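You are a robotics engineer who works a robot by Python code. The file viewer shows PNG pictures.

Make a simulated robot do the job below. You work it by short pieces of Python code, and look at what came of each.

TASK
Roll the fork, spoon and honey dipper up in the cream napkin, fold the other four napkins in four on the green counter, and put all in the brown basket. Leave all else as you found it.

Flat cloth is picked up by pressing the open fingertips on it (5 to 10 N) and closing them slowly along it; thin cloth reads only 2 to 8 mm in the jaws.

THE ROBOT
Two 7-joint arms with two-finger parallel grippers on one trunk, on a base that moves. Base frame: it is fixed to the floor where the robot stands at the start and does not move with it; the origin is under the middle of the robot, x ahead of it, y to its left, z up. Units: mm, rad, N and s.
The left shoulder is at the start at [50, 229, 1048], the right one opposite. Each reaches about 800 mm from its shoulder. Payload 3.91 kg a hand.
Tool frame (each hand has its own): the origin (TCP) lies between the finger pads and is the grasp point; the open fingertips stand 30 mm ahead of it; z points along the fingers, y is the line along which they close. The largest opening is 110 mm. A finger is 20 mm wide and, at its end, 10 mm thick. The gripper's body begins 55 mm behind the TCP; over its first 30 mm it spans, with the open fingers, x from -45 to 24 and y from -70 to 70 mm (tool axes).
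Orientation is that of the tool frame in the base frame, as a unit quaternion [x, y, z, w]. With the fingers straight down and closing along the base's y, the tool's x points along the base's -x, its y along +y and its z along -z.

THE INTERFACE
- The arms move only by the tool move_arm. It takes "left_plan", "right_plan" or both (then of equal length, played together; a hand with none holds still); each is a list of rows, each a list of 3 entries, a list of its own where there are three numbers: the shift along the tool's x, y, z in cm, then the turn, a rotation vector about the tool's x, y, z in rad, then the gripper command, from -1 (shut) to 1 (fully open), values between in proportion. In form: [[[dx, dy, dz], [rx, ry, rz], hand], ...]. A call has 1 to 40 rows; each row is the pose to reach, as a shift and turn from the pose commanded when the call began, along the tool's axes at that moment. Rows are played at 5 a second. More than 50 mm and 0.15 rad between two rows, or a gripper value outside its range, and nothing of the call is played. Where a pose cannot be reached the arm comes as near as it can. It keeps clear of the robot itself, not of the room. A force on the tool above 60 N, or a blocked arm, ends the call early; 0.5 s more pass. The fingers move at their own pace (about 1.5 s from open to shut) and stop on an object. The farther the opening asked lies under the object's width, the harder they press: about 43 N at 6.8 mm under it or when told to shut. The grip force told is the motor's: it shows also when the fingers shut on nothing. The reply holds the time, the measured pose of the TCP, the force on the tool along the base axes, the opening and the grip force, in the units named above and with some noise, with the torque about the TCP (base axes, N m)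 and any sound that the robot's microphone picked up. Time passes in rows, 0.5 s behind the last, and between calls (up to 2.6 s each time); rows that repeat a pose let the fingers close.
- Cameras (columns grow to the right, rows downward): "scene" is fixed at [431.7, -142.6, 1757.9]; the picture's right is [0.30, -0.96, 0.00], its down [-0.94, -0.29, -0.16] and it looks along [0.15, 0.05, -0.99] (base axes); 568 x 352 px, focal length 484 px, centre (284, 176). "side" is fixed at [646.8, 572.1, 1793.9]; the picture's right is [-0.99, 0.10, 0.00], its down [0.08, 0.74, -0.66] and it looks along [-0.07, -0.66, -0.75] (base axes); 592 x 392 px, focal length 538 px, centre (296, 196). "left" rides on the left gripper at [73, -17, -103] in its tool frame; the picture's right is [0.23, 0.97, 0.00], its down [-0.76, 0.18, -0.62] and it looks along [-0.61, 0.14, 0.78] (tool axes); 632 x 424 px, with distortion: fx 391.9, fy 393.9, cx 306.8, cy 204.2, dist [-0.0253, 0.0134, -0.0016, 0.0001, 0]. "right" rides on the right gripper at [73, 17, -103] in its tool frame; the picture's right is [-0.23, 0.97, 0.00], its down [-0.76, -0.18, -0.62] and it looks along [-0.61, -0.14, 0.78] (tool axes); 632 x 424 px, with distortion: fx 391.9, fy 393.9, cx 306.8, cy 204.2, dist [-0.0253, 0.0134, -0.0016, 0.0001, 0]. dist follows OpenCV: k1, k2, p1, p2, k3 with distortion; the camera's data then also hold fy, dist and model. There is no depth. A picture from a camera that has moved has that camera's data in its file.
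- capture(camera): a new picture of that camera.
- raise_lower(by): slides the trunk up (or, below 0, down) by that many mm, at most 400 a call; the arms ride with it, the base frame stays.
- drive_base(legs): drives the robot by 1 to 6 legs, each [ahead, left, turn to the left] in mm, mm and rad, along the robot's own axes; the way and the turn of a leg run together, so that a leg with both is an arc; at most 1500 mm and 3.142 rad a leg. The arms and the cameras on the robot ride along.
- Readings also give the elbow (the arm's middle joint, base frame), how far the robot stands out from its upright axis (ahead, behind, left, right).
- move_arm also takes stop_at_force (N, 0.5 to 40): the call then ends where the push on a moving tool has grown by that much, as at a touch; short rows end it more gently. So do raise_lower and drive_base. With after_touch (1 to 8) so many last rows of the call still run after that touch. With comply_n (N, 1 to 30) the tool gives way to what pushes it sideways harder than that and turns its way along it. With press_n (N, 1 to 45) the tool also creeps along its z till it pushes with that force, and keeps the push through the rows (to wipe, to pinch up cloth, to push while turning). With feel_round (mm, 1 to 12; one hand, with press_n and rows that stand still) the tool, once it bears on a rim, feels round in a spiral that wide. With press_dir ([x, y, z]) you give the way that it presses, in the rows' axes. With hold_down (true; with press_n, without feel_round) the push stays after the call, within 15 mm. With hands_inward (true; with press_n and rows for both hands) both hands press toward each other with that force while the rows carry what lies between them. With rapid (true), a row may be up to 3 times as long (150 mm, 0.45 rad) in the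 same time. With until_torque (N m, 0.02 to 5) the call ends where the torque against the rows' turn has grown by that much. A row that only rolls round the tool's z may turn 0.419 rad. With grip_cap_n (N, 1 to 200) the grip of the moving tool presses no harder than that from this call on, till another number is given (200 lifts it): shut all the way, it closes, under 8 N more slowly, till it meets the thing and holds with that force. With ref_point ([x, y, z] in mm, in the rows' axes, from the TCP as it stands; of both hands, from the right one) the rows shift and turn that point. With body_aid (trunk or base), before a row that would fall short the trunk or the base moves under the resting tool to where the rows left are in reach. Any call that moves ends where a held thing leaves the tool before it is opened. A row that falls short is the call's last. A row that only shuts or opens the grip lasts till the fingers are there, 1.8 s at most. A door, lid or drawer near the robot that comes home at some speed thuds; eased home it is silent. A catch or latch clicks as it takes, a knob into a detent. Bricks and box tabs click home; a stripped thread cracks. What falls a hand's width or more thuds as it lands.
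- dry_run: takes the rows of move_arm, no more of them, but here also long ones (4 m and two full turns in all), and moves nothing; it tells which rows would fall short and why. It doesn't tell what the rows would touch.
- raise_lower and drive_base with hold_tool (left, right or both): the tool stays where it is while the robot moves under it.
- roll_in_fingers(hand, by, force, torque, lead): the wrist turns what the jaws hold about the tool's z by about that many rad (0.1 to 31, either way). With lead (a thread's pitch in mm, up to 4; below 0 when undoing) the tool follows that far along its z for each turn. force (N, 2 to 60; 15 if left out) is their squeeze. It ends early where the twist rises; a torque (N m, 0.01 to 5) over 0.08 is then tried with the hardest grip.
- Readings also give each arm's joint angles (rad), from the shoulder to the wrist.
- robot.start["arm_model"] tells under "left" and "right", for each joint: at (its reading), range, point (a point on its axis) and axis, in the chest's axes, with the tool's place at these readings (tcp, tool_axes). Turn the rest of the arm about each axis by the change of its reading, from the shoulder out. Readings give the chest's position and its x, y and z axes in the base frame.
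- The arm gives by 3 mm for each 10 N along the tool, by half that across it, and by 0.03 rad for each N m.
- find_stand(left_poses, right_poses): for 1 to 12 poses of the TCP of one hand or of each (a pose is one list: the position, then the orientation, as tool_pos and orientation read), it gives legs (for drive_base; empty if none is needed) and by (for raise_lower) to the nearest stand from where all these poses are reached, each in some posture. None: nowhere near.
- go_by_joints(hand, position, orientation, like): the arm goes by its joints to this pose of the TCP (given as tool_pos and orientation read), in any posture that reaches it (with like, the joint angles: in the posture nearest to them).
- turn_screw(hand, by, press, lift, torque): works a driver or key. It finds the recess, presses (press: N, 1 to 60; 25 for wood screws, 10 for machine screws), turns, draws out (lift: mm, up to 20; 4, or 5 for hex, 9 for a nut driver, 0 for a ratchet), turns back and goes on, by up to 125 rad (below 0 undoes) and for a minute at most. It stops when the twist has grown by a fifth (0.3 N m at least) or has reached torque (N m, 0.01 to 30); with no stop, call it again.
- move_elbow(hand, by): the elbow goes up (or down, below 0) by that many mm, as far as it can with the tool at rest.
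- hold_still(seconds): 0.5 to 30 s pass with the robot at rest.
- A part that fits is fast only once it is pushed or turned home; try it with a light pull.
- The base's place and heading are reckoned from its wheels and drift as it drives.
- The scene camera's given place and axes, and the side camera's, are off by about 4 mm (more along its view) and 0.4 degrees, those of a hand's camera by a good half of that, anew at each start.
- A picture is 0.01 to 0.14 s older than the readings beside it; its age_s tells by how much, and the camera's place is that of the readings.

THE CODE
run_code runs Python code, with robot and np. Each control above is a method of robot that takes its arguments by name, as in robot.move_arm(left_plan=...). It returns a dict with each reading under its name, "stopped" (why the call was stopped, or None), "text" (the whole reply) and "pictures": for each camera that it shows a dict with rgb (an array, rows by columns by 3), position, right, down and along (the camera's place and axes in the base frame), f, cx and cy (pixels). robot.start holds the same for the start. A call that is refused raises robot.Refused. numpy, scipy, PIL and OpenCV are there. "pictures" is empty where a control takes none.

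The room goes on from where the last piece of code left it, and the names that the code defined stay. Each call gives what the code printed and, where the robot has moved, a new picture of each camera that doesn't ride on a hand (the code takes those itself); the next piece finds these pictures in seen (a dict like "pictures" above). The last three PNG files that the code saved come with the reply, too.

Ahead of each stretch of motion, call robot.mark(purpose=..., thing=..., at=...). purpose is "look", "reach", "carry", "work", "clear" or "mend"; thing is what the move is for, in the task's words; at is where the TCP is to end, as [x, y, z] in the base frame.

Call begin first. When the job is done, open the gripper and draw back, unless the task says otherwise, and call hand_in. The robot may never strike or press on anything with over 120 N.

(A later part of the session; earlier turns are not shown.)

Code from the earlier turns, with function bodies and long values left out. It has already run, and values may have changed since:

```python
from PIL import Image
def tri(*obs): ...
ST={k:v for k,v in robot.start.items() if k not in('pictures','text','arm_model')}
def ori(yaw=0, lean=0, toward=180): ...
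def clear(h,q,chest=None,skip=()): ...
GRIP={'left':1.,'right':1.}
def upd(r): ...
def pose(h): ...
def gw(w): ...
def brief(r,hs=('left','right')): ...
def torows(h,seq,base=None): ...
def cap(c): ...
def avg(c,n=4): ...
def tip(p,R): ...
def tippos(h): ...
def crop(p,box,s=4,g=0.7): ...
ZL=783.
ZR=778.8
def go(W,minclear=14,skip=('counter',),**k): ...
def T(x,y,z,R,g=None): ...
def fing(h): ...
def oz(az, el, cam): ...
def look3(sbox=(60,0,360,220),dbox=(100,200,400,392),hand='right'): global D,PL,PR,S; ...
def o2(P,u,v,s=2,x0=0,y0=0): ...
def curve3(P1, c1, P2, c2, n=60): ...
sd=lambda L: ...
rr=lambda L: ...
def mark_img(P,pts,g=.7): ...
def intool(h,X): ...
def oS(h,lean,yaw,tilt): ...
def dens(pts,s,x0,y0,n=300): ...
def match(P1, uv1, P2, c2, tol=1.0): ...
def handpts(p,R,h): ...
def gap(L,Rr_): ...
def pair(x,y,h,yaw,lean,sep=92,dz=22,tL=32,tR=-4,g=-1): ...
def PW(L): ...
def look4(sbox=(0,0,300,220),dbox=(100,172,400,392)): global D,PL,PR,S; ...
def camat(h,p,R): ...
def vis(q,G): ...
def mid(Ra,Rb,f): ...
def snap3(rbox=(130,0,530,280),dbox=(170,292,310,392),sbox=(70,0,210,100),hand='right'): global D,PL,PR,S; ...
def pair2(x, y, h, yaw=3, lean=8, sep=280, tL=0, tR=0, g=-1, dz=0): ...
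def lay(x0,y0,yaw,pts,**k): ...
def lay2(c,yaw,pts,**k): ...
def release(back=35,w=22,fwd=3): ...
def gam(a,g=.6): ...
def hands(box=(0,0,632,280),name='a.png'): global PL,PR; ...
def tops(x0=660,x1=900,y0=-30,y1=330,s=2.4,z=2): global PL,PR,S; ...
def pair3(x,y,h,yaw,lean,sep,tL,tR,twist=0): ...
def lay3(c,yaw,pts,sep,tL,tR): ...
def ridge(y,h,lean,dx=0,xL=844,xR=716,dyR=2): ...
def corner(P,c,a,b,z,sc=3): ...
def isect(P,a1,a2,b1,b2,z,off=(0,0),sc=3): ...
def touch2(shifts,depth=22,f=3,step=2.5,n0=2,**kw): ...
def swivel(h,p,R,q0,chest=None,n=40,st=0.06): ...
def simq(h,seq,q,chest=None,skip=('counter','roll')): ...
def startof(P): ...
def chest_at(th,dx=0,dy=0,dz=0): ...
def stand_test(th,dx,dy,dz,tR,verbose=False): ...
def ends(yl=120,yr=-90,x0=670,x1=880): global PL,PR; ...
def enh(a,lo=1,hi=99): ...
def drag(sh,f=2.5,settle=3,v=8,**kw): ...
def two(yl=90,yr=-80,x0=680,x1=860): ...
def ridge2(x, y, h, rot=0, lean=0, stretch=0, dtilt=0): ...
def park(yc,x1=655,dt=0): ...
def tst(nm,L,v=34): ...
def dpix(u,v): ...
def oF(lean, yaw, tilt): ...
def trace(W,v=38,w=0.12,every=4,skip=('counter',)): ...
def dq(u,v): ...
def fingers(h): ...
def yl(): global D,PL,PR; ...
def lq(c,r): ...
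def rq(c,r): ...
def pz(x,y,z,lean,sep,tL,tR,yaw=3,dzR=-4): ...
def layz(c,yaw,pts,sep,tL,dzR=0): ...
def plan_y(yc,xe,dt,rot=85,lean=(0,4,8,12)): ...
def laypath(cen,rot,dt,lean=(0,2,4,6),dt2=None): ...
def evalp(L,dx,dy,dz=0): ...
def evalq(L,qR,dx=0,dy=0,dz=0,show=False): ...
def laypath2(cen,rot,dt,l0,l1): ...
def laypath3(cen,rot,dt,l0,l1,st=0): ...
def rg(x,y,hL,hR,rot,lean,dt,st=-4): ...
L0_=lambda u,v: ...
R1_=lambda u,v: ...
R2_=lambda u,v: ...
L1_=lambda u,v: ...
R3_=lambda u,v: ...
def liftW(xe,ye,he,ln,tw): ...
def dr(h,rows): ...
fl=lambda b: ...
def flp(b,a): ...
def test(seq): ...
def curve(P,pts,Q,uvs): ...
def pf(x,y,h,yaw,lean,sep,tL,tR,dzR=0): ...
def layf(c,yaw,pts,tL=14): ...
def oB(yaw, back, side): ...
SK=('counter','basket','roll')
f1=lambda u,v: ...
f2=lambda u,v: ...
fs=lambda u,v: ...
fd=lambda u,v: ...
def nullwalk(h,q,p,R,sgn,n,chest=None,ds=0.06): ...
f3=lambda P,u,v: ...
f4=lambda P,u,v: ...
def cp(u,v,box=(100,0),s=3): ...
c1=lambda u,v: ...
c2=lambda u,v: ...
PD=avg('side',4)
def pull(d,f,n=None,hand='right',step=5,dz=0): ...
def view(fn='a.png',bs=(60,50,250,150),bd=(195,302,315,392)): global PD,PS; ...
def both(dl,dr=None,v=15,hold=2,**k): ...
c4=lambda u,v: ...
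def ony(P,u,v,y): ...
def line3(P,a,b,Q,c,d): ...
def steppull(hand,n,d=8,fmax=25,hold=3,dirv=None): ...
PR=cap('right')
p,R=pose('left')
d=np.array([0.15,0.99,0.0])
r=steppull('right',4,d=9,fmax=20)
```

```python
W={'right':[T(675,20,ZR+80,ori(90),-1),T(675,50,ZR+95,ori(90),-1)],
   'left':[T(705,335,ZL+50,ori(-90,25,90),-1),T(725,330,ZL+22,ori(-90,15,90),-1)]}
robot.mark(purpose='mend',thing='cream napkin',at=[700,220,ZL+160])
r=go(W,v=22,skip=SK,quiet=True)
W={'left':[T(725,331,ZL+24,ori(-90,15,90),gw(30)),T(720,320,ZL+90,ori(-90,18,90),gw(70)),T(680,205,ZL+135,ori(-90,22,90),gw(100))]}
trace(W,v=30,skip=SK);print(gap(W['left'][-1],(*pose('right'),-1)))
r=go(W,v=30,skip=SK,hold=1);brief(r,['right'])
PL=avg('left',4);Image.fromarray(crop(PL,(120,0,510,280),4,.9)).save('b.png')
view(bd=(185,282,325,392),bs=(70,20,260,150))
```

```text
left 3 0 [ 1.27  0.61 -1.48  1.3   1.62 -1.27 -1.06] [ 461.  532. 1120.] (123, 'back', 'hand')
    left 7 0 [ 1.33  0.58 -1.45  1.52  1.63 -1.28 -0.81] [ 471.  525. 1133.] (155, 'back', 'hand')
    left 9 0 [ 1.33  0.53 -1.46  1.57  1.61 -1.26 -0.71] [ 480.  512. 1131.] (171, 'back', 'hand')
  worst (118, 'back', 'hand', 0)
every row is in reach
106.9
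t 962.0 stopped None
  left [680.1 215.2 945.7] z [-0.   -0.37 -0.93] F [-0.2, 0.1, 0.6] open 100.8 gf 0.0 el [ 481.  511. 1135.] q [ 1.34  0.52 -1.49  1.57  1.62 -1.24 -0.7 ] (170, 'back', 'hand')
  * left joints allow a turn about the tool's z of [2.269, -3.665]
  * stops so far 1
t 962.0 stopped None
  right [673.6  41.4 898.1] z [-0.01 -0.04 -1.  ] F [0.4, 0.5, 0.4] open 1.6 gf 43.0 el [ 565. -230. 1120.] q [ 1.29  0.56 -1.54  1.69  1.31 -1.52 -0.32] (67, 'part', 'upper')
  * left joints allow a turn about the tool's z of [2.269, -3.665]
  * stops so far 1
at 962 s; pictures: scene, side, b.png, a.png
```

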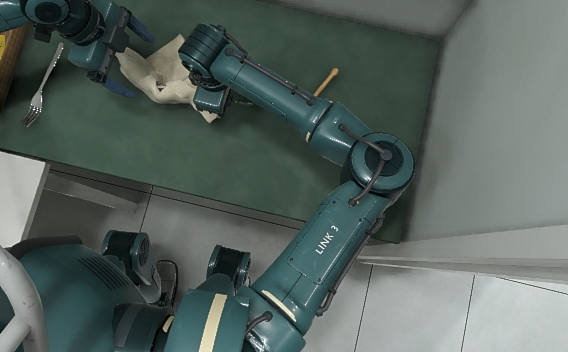

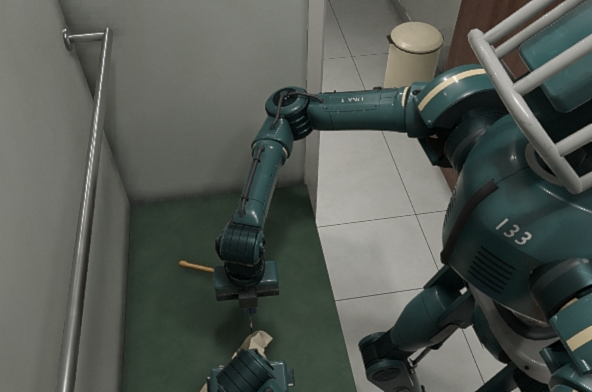

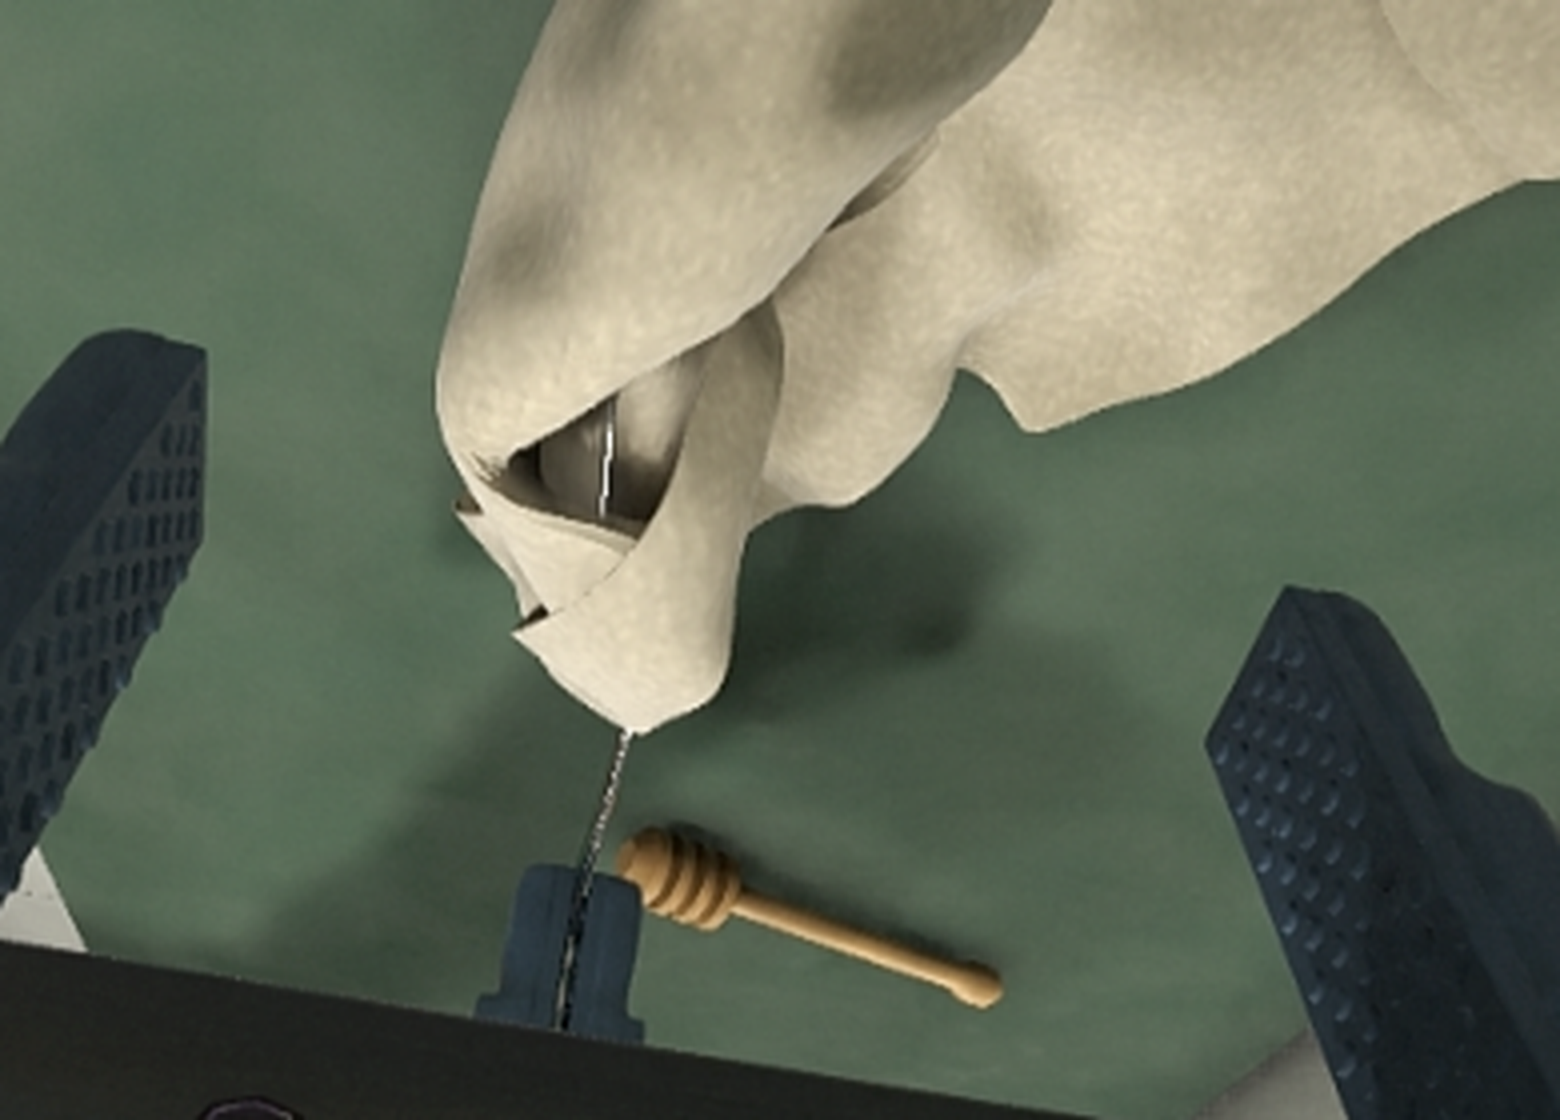

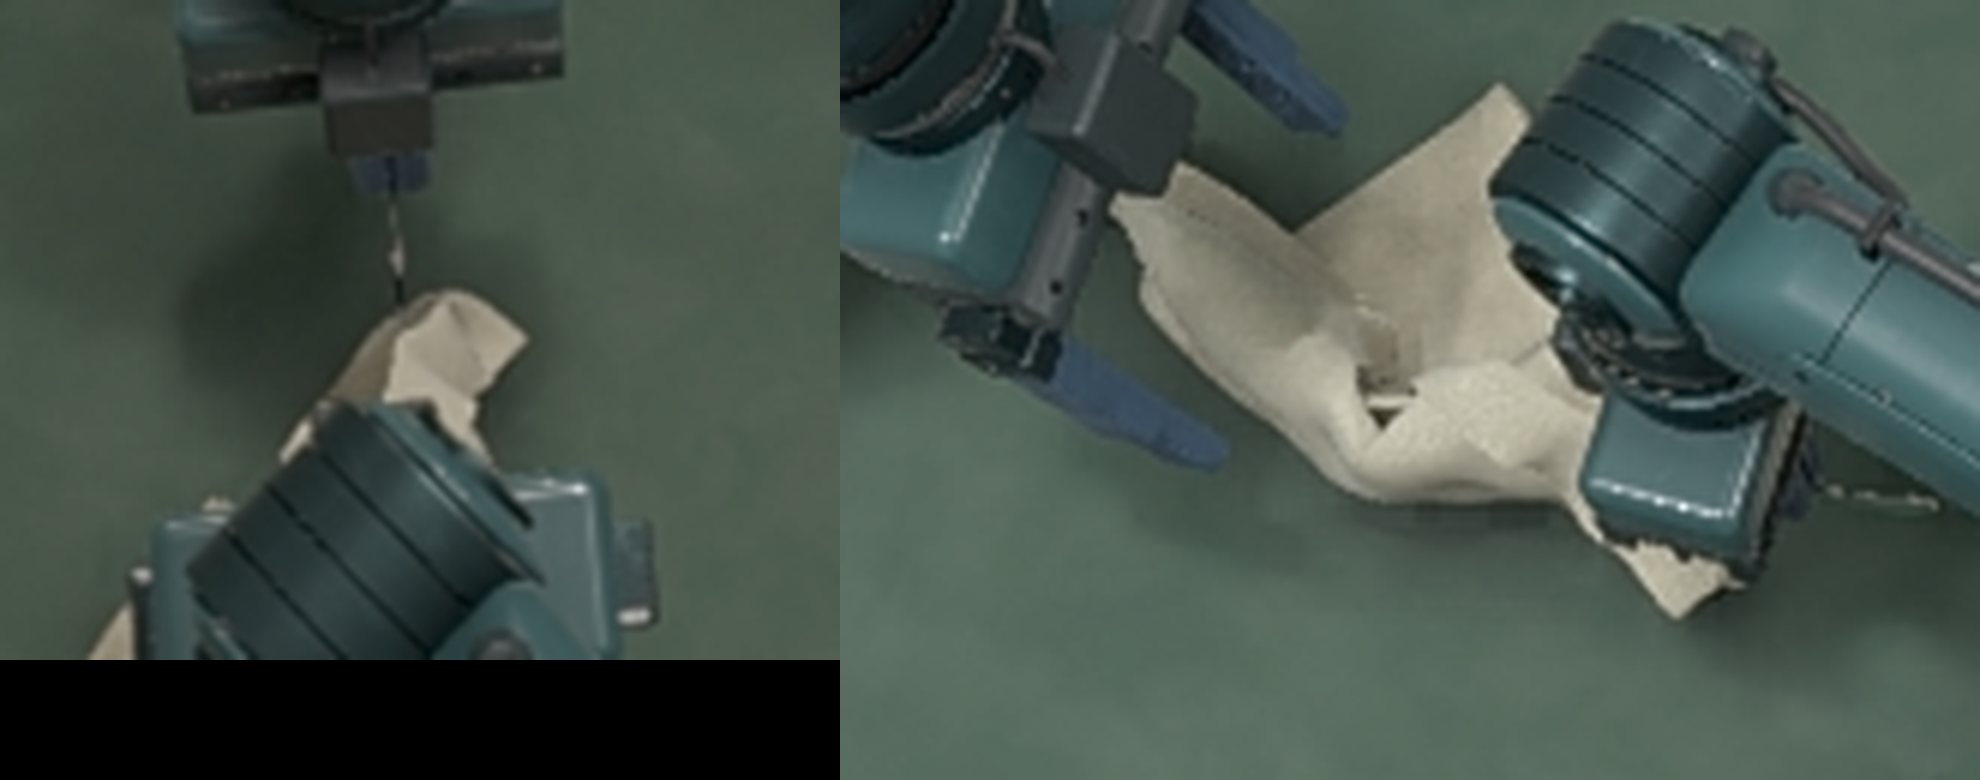

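```python
W={'right':[T(670,60,ZR+190,ori(70),-1),T(640,70,ZR+285,ori(30),-1)],
   'left':[T(690,260,ZL+220,ori(-85,35,95),gw(100)),T(690,215,ZL+290,ori(-72,45,108),gw(100))]}
trace(W,v=30,skip=SK)
robot.mark(purpose='mend',thing='cream napkin',at=W['left'][-1][0].tolist())
r=go(W,v=30,skip=SK,hold=3)
PL=avg('left',4);Image.fromarray(crop(PL,(120,0,510,280),4,.8)).save('b.png')
view(bd=(165,242,305,372),bs=(70,0,260,130))
```

```text
right 3 0 [ 1.42  0.55 -1.41  1.75  1.46 -1.68  0.09] [ 575. -224. 1158.] (73, 'part', 'upper')
    right 7 0 [ 1.53  0.52 -1.32  1.78  1.58 -1.81  0.62] [ 581. -214. 1190.] (82, 'part', 'upper')
    right 10 0 [ 1.57  0.51 -1.29  1.81  1.64 -1.84  0.91] [ 582. -213. 1202.] (83, 'part', 'upper')
  worst (68, 'part', 'upper', 0)
    left 3 0 [ 1.36  0.75 -1.32  1.61  1.86 -1.26 -0.82] [ 439.  564. 1151.] (136, 'rail', 'fore')
    left 7 0 [ 1.4   0.8  -1.26  1.71  1.88 -1.17 -0.62] [ 429.  575. 1163.] (128, 'rail', 'hand')
    left 10 0 [ 1.41  0.78 -1.26  1.78  1.82 -1.07 -0.45] [ 434.  571. 1165.] (127, 'rail', 'hand')
  worst (126, 'rail', 'hand', 8)
every row is in reach
gap 73.1
t 964.9 stopped None
  right [ 640.3   70.  1093.8] z [-0. -0. -1.] F [0.2, 0.4, 0.6] open 1.6 gf 42.9 el [ 579. -217. 1220.] q [ 1.64  0.52 -1.38  1.81  1.69 -1.78  0.9 ] (79, 'part', 'upper')
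  left [ 682.4  234.8 1094.8] z [ 0.22 -0.67 -0.71] F [-1.2, 0.6, 0.9] open 100.8 gf 0.0 el [ 434.  571. 1165.] q [ 1.41  0.78 -1.26  1.79  1.82 -1.07 -0.45] (128, 'rail', 'hand')
  * left_mean force [-1.23, 0.58, 0.88]
  * right_mean force [0.21, 0.35, 0.46]
  * left joints allow a turn about the tool's z of [2.443, -4.014]
  * right joints allow a turn about the tool's z of [2.094, -3.84]
  * stops so far 1
at 967 s; pictures: scene, side, b.png, a.png
```

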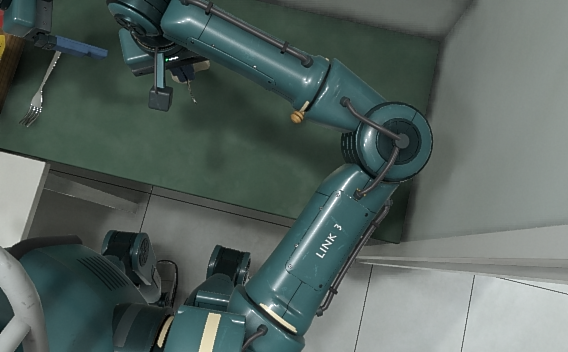

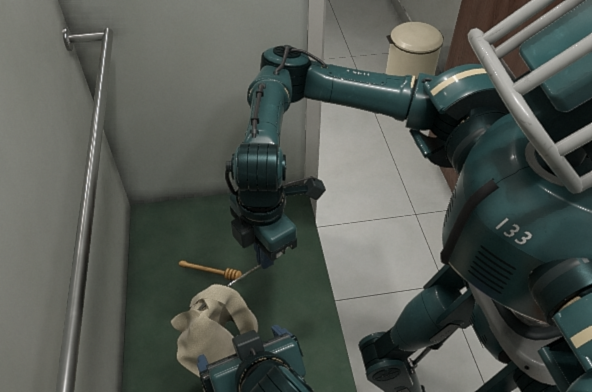

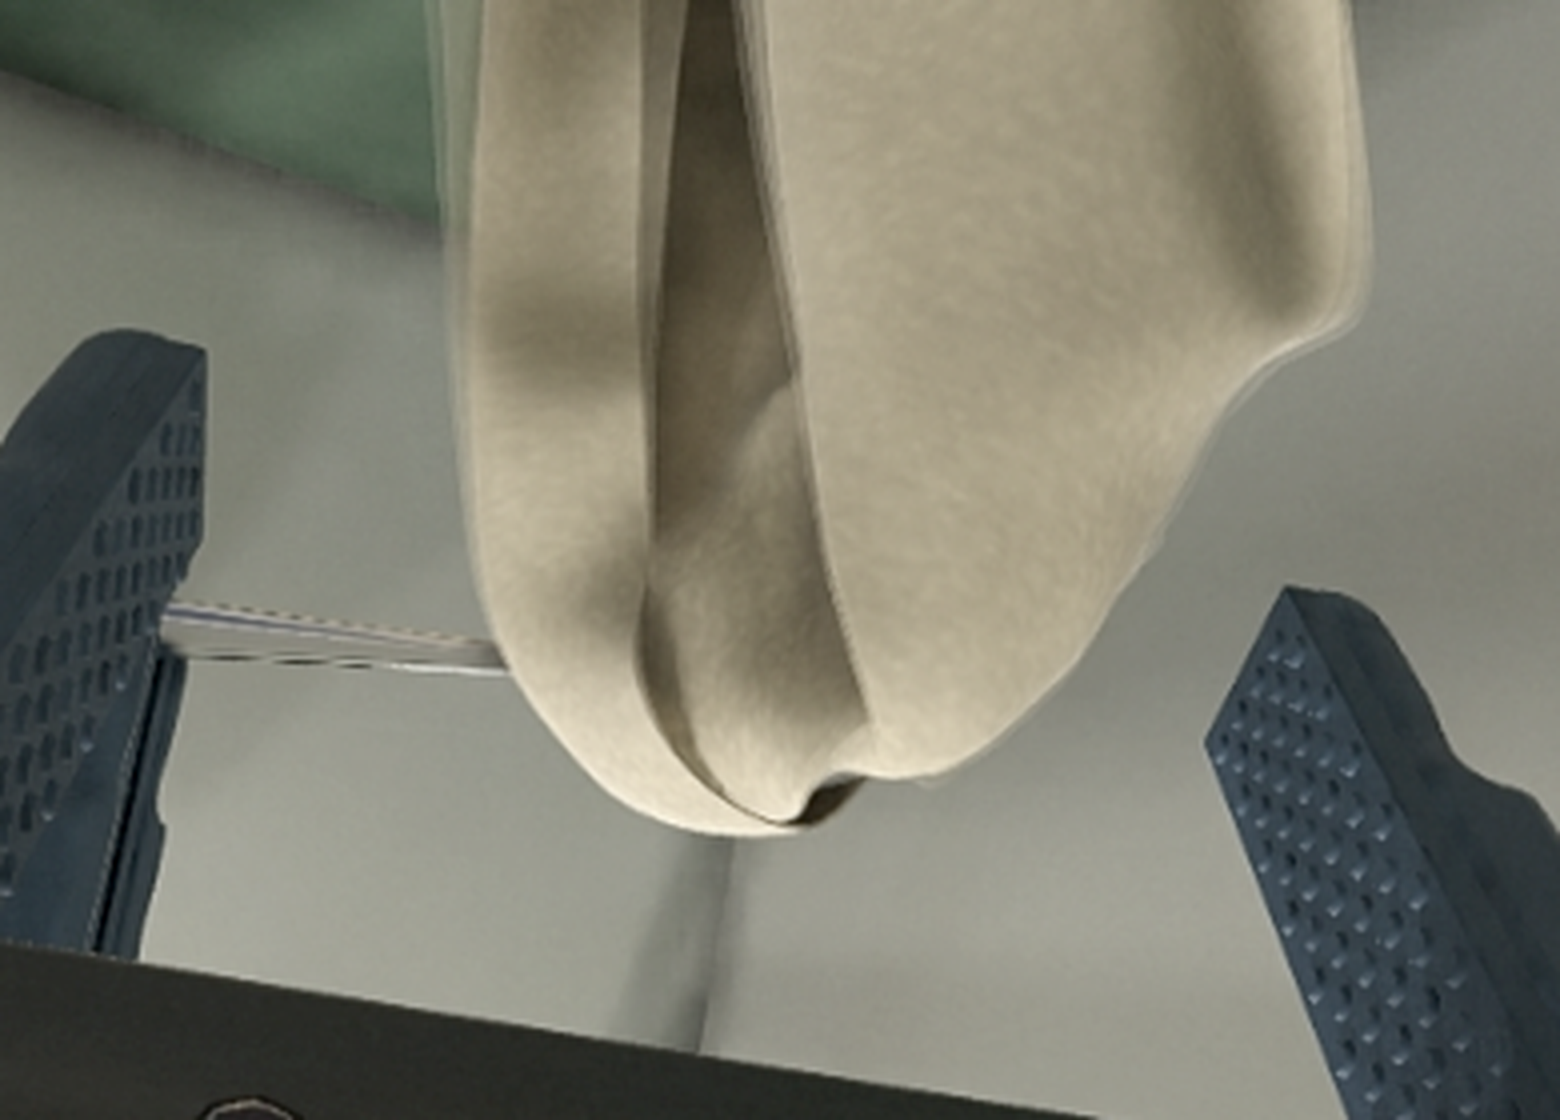

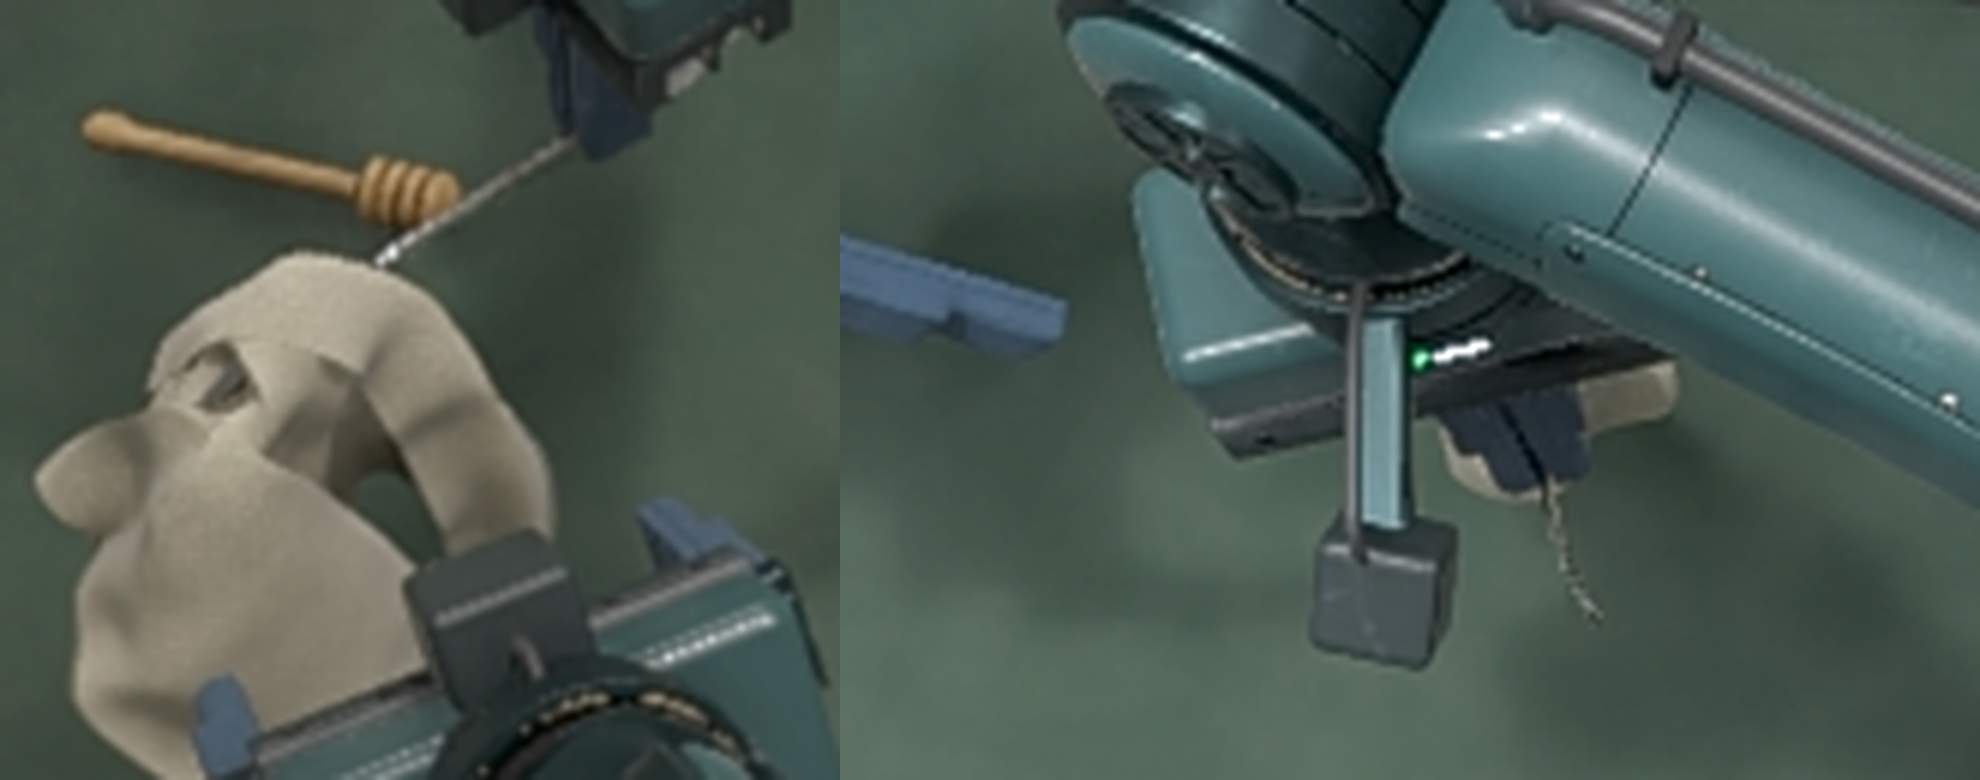

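```python
PA=cap('left')
RL=ori(-72,55,108)
W={'left':[T(660,205,ZL+185,RL,gw(80))]}
trace(W,v=30,skip=SK)
robot.mark(purpose='mend',thing='cream napkin',at=W['left'][-1][0].tolist())
r=go(W,v=30,skip=SK,hold=3)
PL=cap('left');Image.fromarray(np.hstack([crop(PA,(150,0,480,280),3,.8),crop(PL,(150,0,480,280),3,.8)])).save('b.png')
view(bd=(165,242,305,372),bs=(70,0,260,130))
```

```text
left 3 0 [ 1.17  0.86 -1.29  1.88  1.77 -0.8  -0.59] [ 400.  586. 1116.] (200, 'back', 'hand')
    left 5 0 [ 1.08  0.88 -1.29  1.89  1.77 -0.72 -0.66] [ 390.  588. 1102.] (208, 'back', 'hand')
  worst (139, 'rail', 'hand', 0)
every row is in reach
t 968.7 stopped None
  left [653.2 228.9 985.5] z [ 0.25 -0.78 -0.58] F [-1.6, 0.9, 0.9] open 81.8 gf 0.1 el [ 391.  587. 1102.] q [ 1.09  0.87 -1.29  1.88  1.77 -0.73 -0.66] (168, 'basket', 'hand')
  * left_mean force [-1.56, 0.84, 0.84]
  * right_mean force [0.32, 0.37, 0.42]
  * left joints allow a turn about the tool's z of [2.269, -4.363]
  * stops so far 1
at 969 s; pictures: scene, side, b.png, a.png
```

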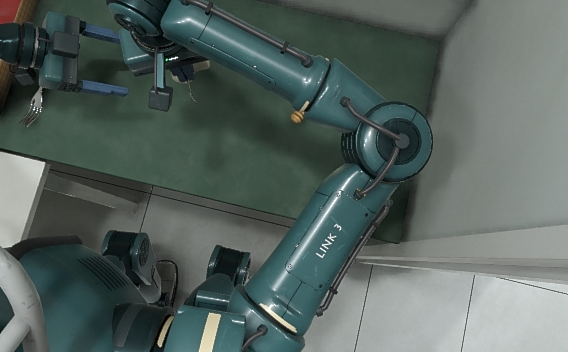

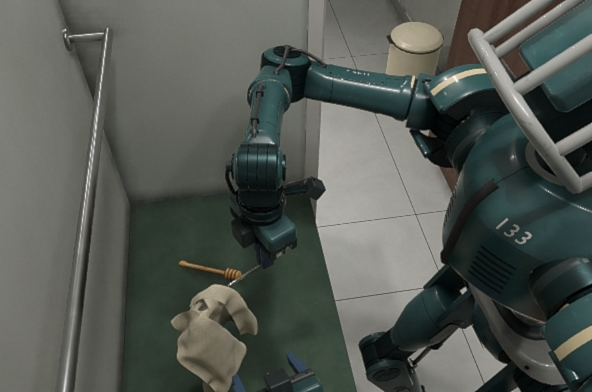

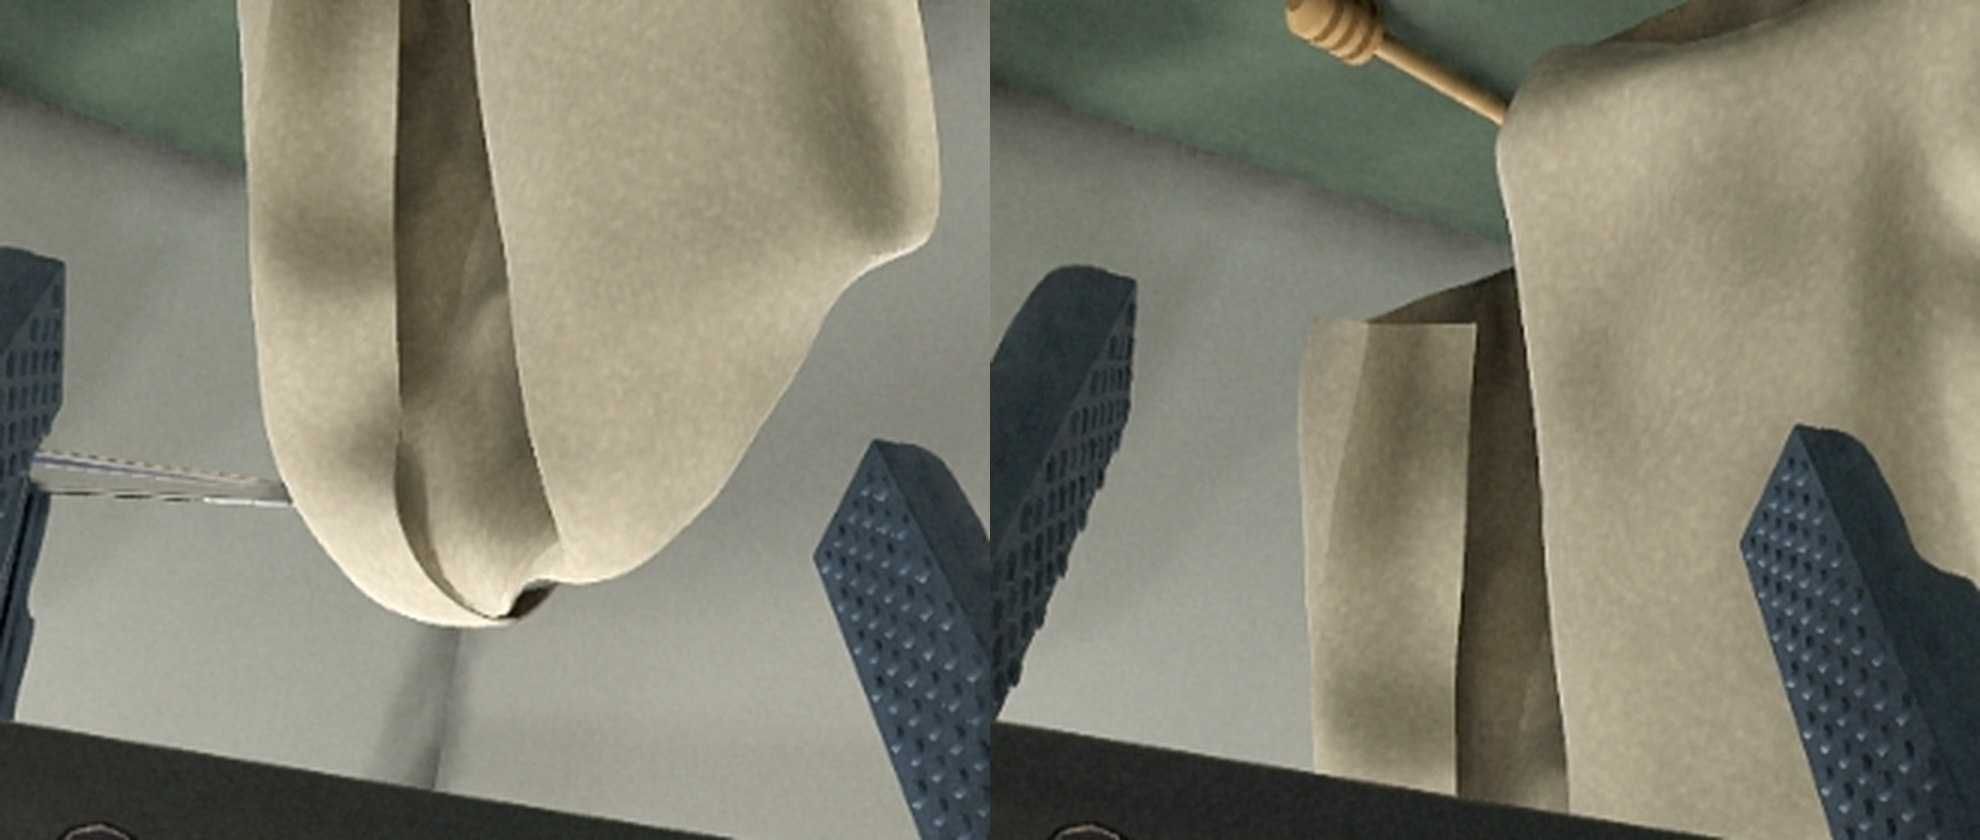

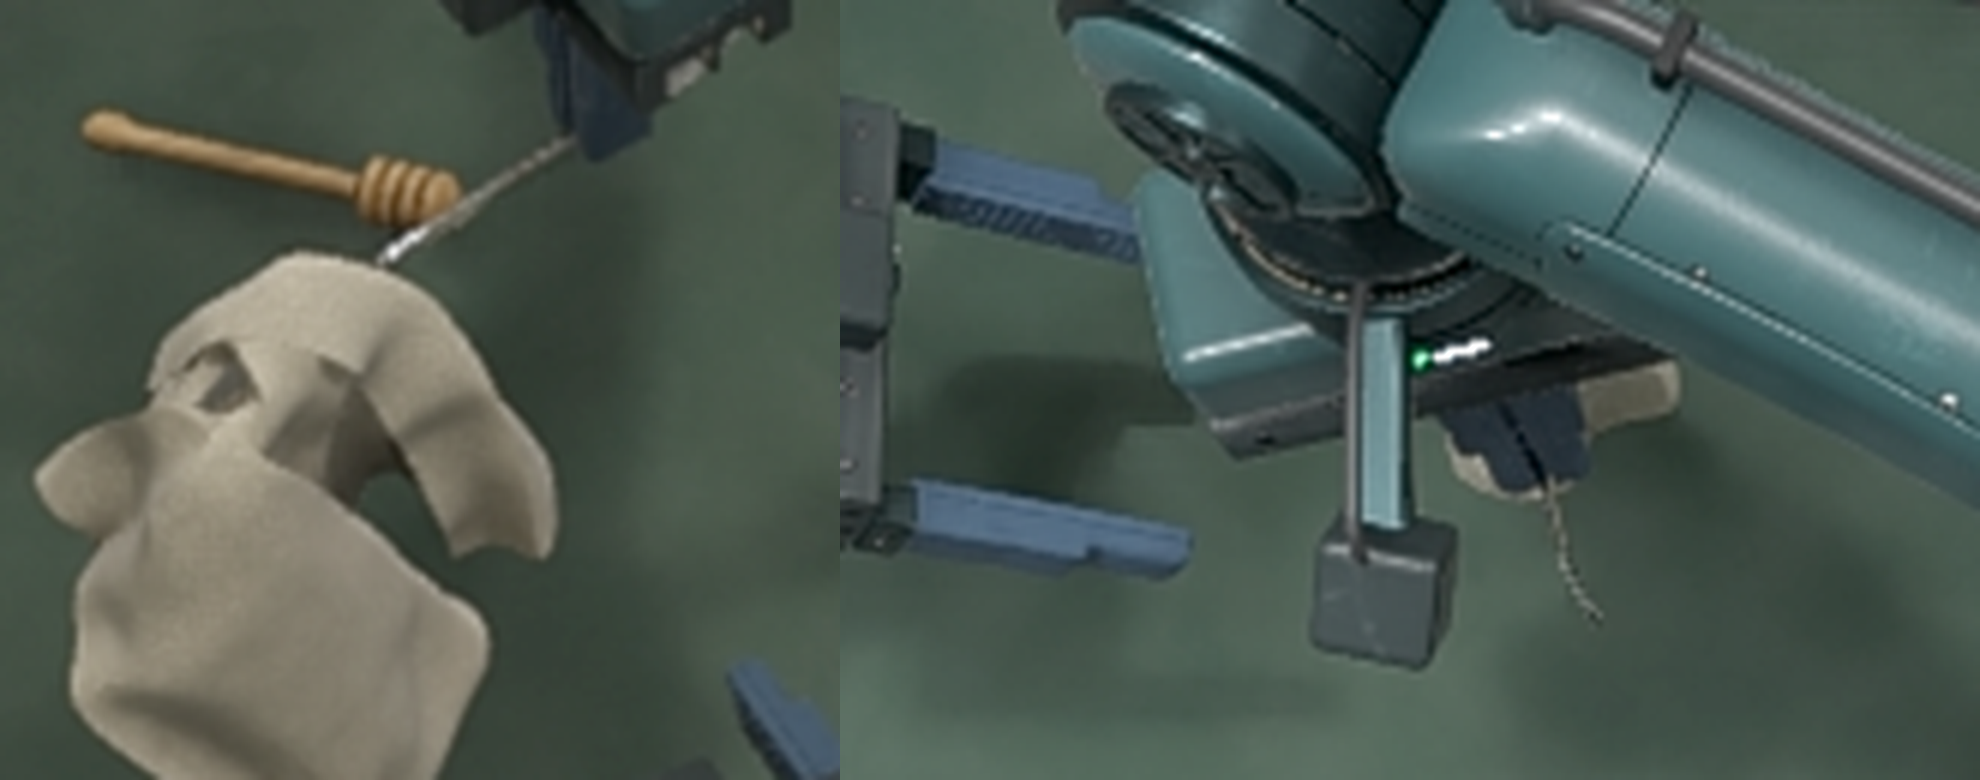

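```python
A,e=tri((PL,311.7,107.7),(PD,240.8,335.3));B,e2=tri((PL,256.7,106.7),(PD,255.5,335));print(A,e,B,e2)
C,e=tri((PL,150+(1500-990)/3,140/3),(PD,165+487/6,242+640/6));print(C,e)
p,R=pose('left');tp=tippos('left')
for x in (A,B,C):print((R.T@(x-tp)).round(1))
```

```text
[695.7 127.5 937.5] [0.7, 0.7] [665.7 132.1 945.5] [5.4, 5.4]
[689.2 137.5 905.4] [0.6, 0.6]
[-24.1   9.2  87.2]
[-22.8 -17.9  71.4]
[ 8.8  6.1 96.3]
at 969 s; pictures: none, as the robot has not moved
```

```python
RL=ori(-32,55,148);zz=RL[:,2];tg=np.array([684,113,947.])
W={'left':[T(*(tg-62*zz+[0,6,0]),ori(-42,55,138),gw(56)),T(*(tg-32*zz),RL,gw(52))]}
trace({'left':W['left']+[T(*tg,RL,gw(52))]},v=25,skip=SK);print(gap(T(*tg,RL,gw(52)),(*pose('right'),-1)))
robot.mark(purpose='mend',thing='cream napkin',at=tip(tg,RL).tolist())
r=go(W,v=25,skip=SK,hold=1)
PL2=cap('left');Image.fromarray(crop(PL2,(150,0,480,280),3,.8)).save('b.png')
```

```text
left 3 0 [ 1.08  0.81 -1.36  2.21  0.78 -0.77  0.53] [ 404.  574. 1092.] (218, 'white', 'hand')
    left 7 0 [ 0.94  0.49 -1.34  2.08  0.33 -1.09  0.91] [ 442.  497. 1035.] (190, 'white', 'upper')
    left 8 0 [ 0.94  0.48 -1.34  2.05  0.33 -1.07  0.91] [ 444.  494. 1033.] (188, 'white', 'upper')
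  worst (188, 'white', 'upper', 8)
every row is in reach
70.7
t 970.7 stopped None
  left [640.4 140.1 983. ] z [ 0.7  -0.43 -0.57] F [-2.7, 1.2, 1.1] open 51.8 gf 0.0 el [ 433.  507. 1032.] q [ 0.92  0.53 -1.29  2.17  0.35 -1.14  0.89] (116, 'basket', 'upper')
  * left joints allow a turn about the tool's z of [5.411, -2.618]
  * stops so far 1
at 971 s; pictures: scene, side, b.png
```

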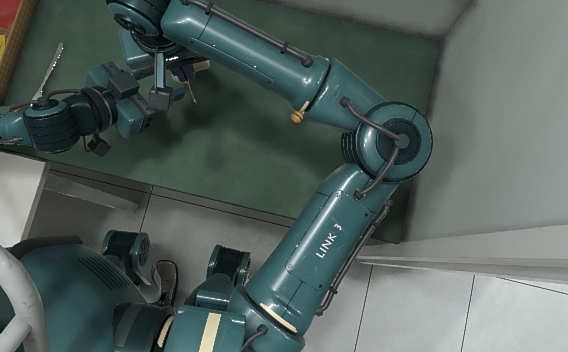

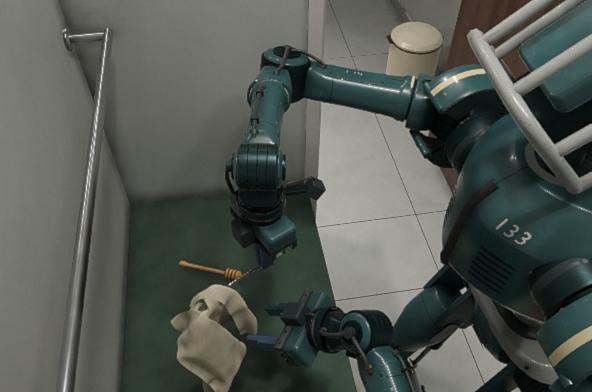

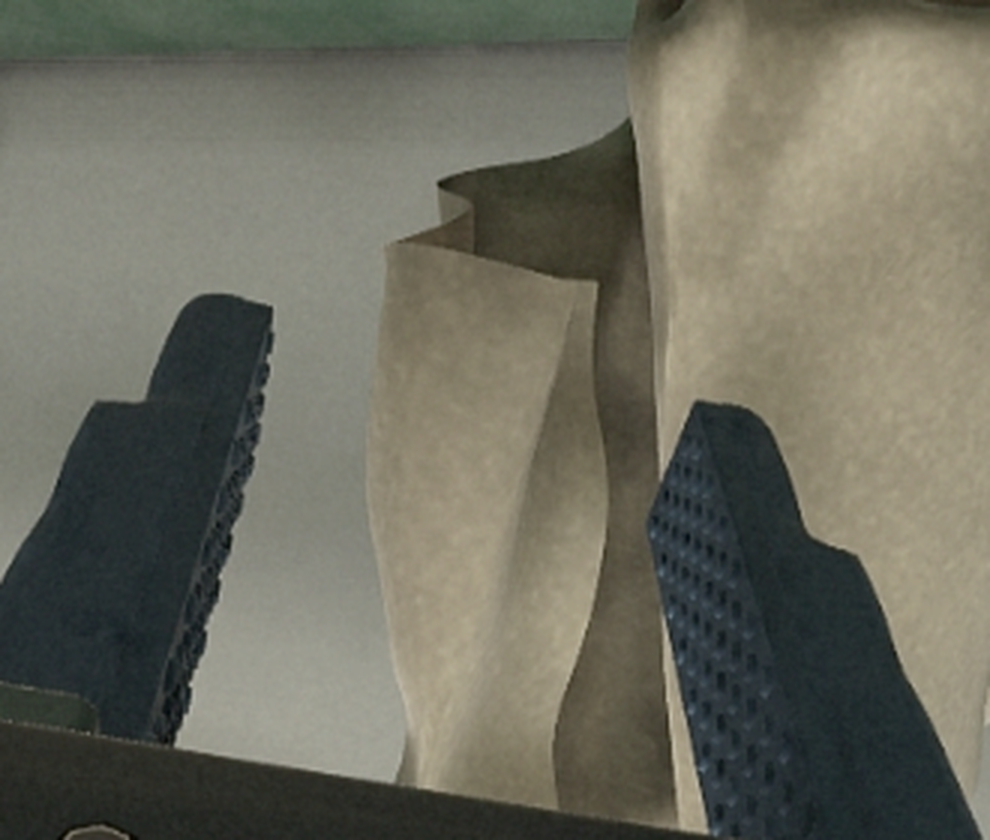

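```python
c3=lambda u,v:(u/3+150,v/3)
A,e=tri((PL,311.7,107.7),(PL2,*c3(598,282)));B,e2=tri((PL,256.7,106.7),(PL2,*c3(388,245)));print(A,e,B,e2)
p,R=pose('left');tp=tippos('left')
for x in (A,B):print((R.T@(x-tp)).round(1))
m=(A+B)/2;tg=m+[0,0,16]+zz*16;print(tg)
W={'left':[T(*tg,RL,gw(54))]}
r=go(W,v=18,skip=SK,quiet=True)
P1=cap('left')
seq=[(*pose('left'),gw(w)) for w in (42,30,18)]+[(*pose('left'),-1)]*3
r=upd(robot.move_arm(left_plan=torows('left',seq)));GRIP['left']=-1;brief(r,['left'])
P2=cap('left')
Image.fromarray(np.hstack([crop(P1,(150,0,480,280),3,.8),crop(P2,(150,0,480,280),3,.8)])).save('a.png')
```

```text
[694.9 127.4 937.5] [0.2, 0.2] [667.8 105.8 941.7] [0.1, 0.1]
[ 6.9 18.2 39.5]
[ 10.2 -14.5  27.6]
[692.46488531 109.65464882 946.42277702]
t 974.7 stopped None
  left [672.1 122.2 963.1] z [ 0.69 -0.44 -0.57] F [-2.7, 1.2, 1.0] open 8.4 gf 34.2 el [ 443.  486. 1025.] q [ 0.92  0.45 -1.3   2.01  0.34 -1.06  0.86] (107, 'basket', 'upper')
  * left_mean force [-2.62, 1.21, 0.98]
  * right_mean force [0.22, 0.38, 0.36]
  * left joints allow a turn about the tool's z of [5.411, -2.443]
  * stops so far 1
at 975 s; pictures: scene, side, a.png
```

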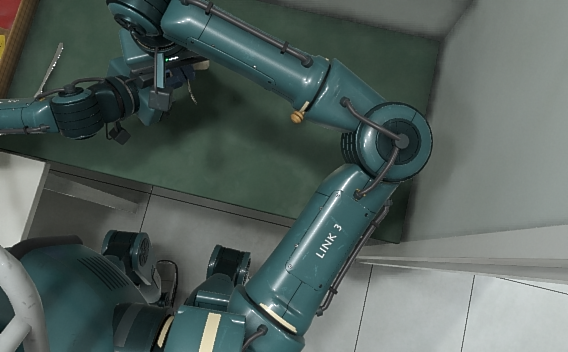

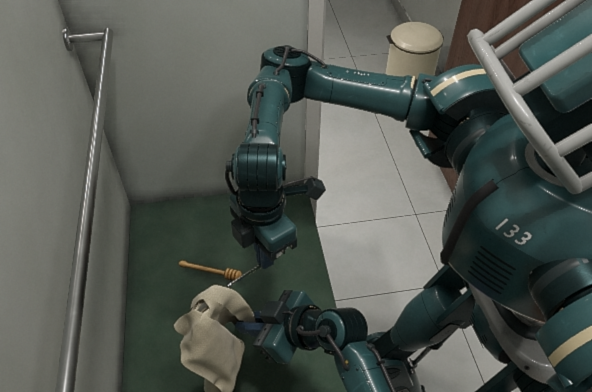

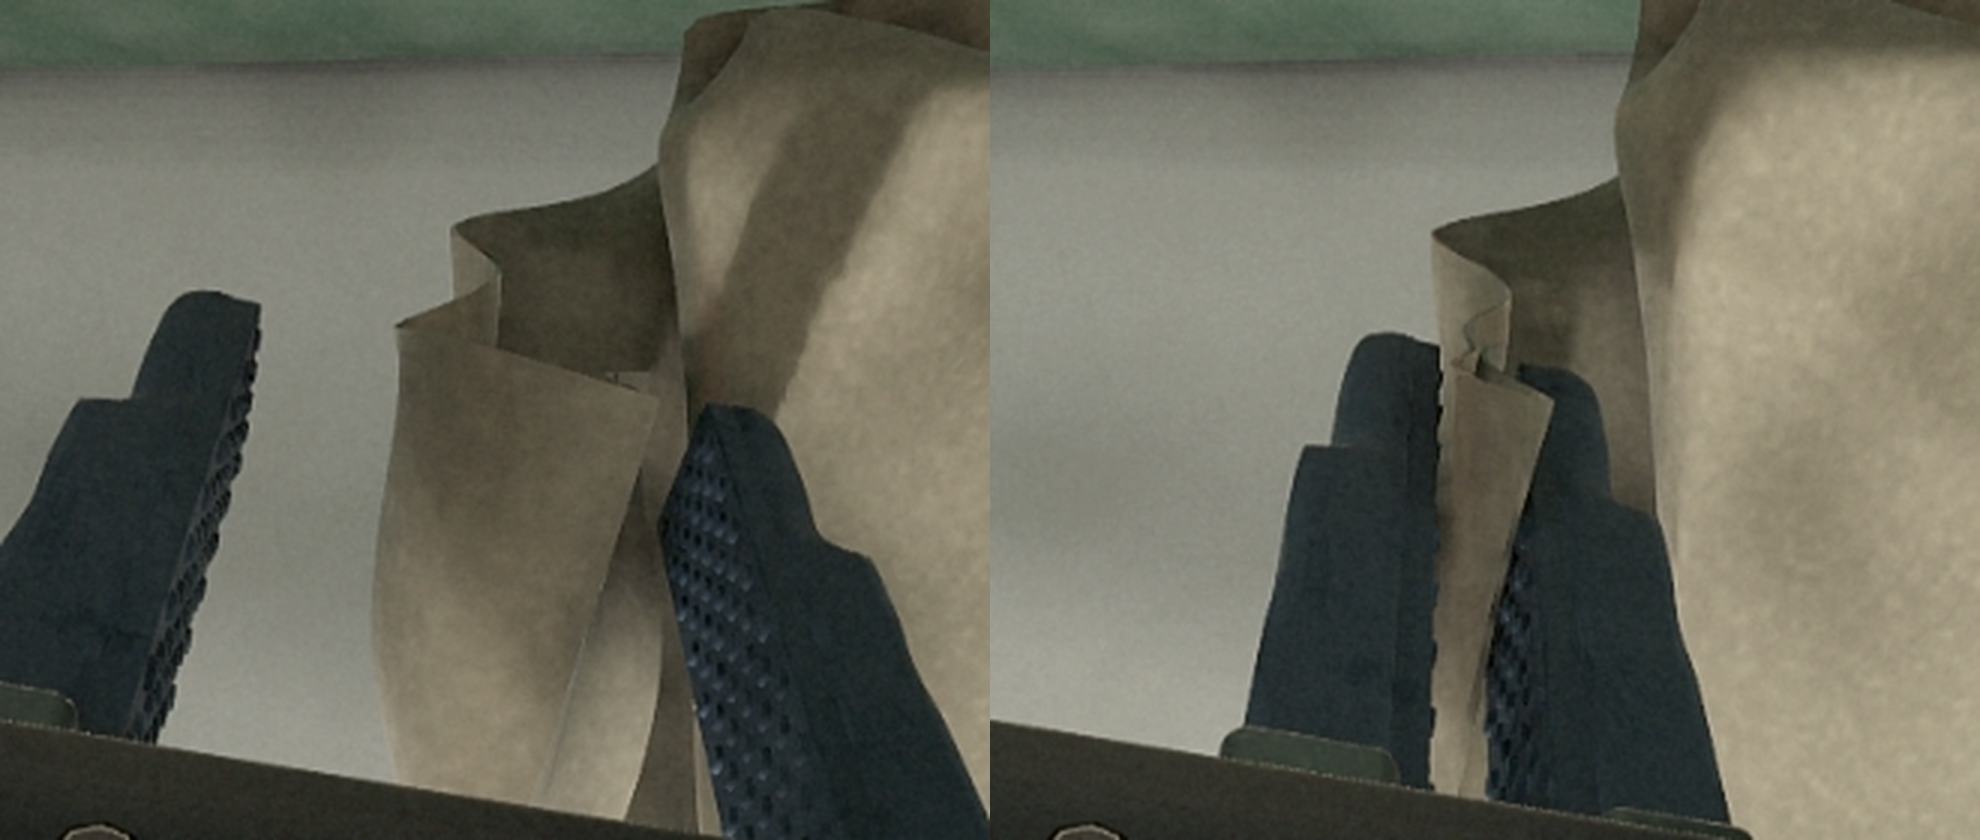

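```python
W={'right':[T(640,60,ZR+235,ori(35),-1),T(655,40,ZR+150,ori(60),-1),T(705,10,ZR+120,ori(100),-1)],
   'left':[T(665,195,ZL+190,ori(-50,50,130),-1),T(685,225,ZL+215,ori(-70,42,110),-1),T(690,200,ZL+230,ori(-85,35,95),-1)]}
trace(W,v=22,skip=SK)
robot.mark(purpose='mend',thing='cream napkin',at=W['left'][-1][0].tolist())
r=go(W,v=22,skip=SK,hold=2)
PL=cap('left');PR=cap('right');Image.fromarray(np.hstack([crop(PL,(150,0,480,280),3,.8),crop(PR,(150,0,480,280),3,.8)])).save('b.png')
view(bd=(165,262,305,392),bs=(70,10,260,140))
```

```text
right 3 0 [ 1.58  0.56 -1.41  1.85  1.62 -1.72  0.83] [ 577. -227. 1201.] (69, 'part', 'upper')
    right 7 0 [ 1.44  0.62 -1.51  1.86  1.47 -1.59  0.44] [ 568. -243. 1163.] (53, 'part', 'upper')
    right 11 0 [ 1.4   0.65 -1.56  1.77  1.42 -1.5  -0.13] [ 562. -252. 1151.] (45, 'part', 'upper')
    right 15 0 [ 1.4   0.65 -1.58  1.65  1.43 -1.47 -0.61] [ 562. -252. 1152.] (45, 'part', 'upper')
  worst (44, 'part', 'upper', 12)
    left 3 0 [ 1.07  0.79 -1.33  2.12  0.84 -0.82  0.48] [ 408.  570. 1089.] (216, 'white', 'hand')
    left 7 0 [ 1.29  0.85 -1.37  1.9   1.59 -0.87 -0.29] [ 413.  584. 1139.] (189, 'back', 'hand')
    left 11 0 [ 1.37  0.74 -1.35  1.71  1.79 -1.09 -0.59] [ 442.  562. 1151.] (157, 'rail', 'fore')
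    left 15 0 [ 1.41  0.62 -1.36  1.62  1.82 -1.21 -0.68] [ 467.  536. 1159.] (134, 'rail', 'fore')
  worst (134, 'rail', 'fore', 15)
every row is in reach
gap 66.8
t 978.7 stopped None
  right [704.8  10.6 929.5] z [ 0. -0. -1.] F [0.2, 0.9, 1.1] open 1.6 gf 42.8 el [ 561. -253. 1150.] q [ 1.39  0.65 -1.57  1.66  1.41 -1.48 -0.6 ] (45, 'part', 'upper')
  left [ 688.4  216.9 1037.8] z [ 0.05 -0.57 -0.82] F [-0.7, -0.1, 0.1] open 8.4 gf 34.1 el [ 467.  535. 1156.] q [ 1.4   0.62 -1.34  1.62  1.81 -1.22 -0.68] (134, 'rail', 'fore')
  * left_mean force [-0.68, -0.09, -0.03]
  * right_mean force [0.33, 0.96, 1.17]
  * left joints allow a turn about the tool's z of [2.269, -4.189]
  * right joints allow a turn about the tool's z of [3.665, -2.269]
  * stops so far 1
at 980 s; pictures: scene, side, b.png, a.png
```

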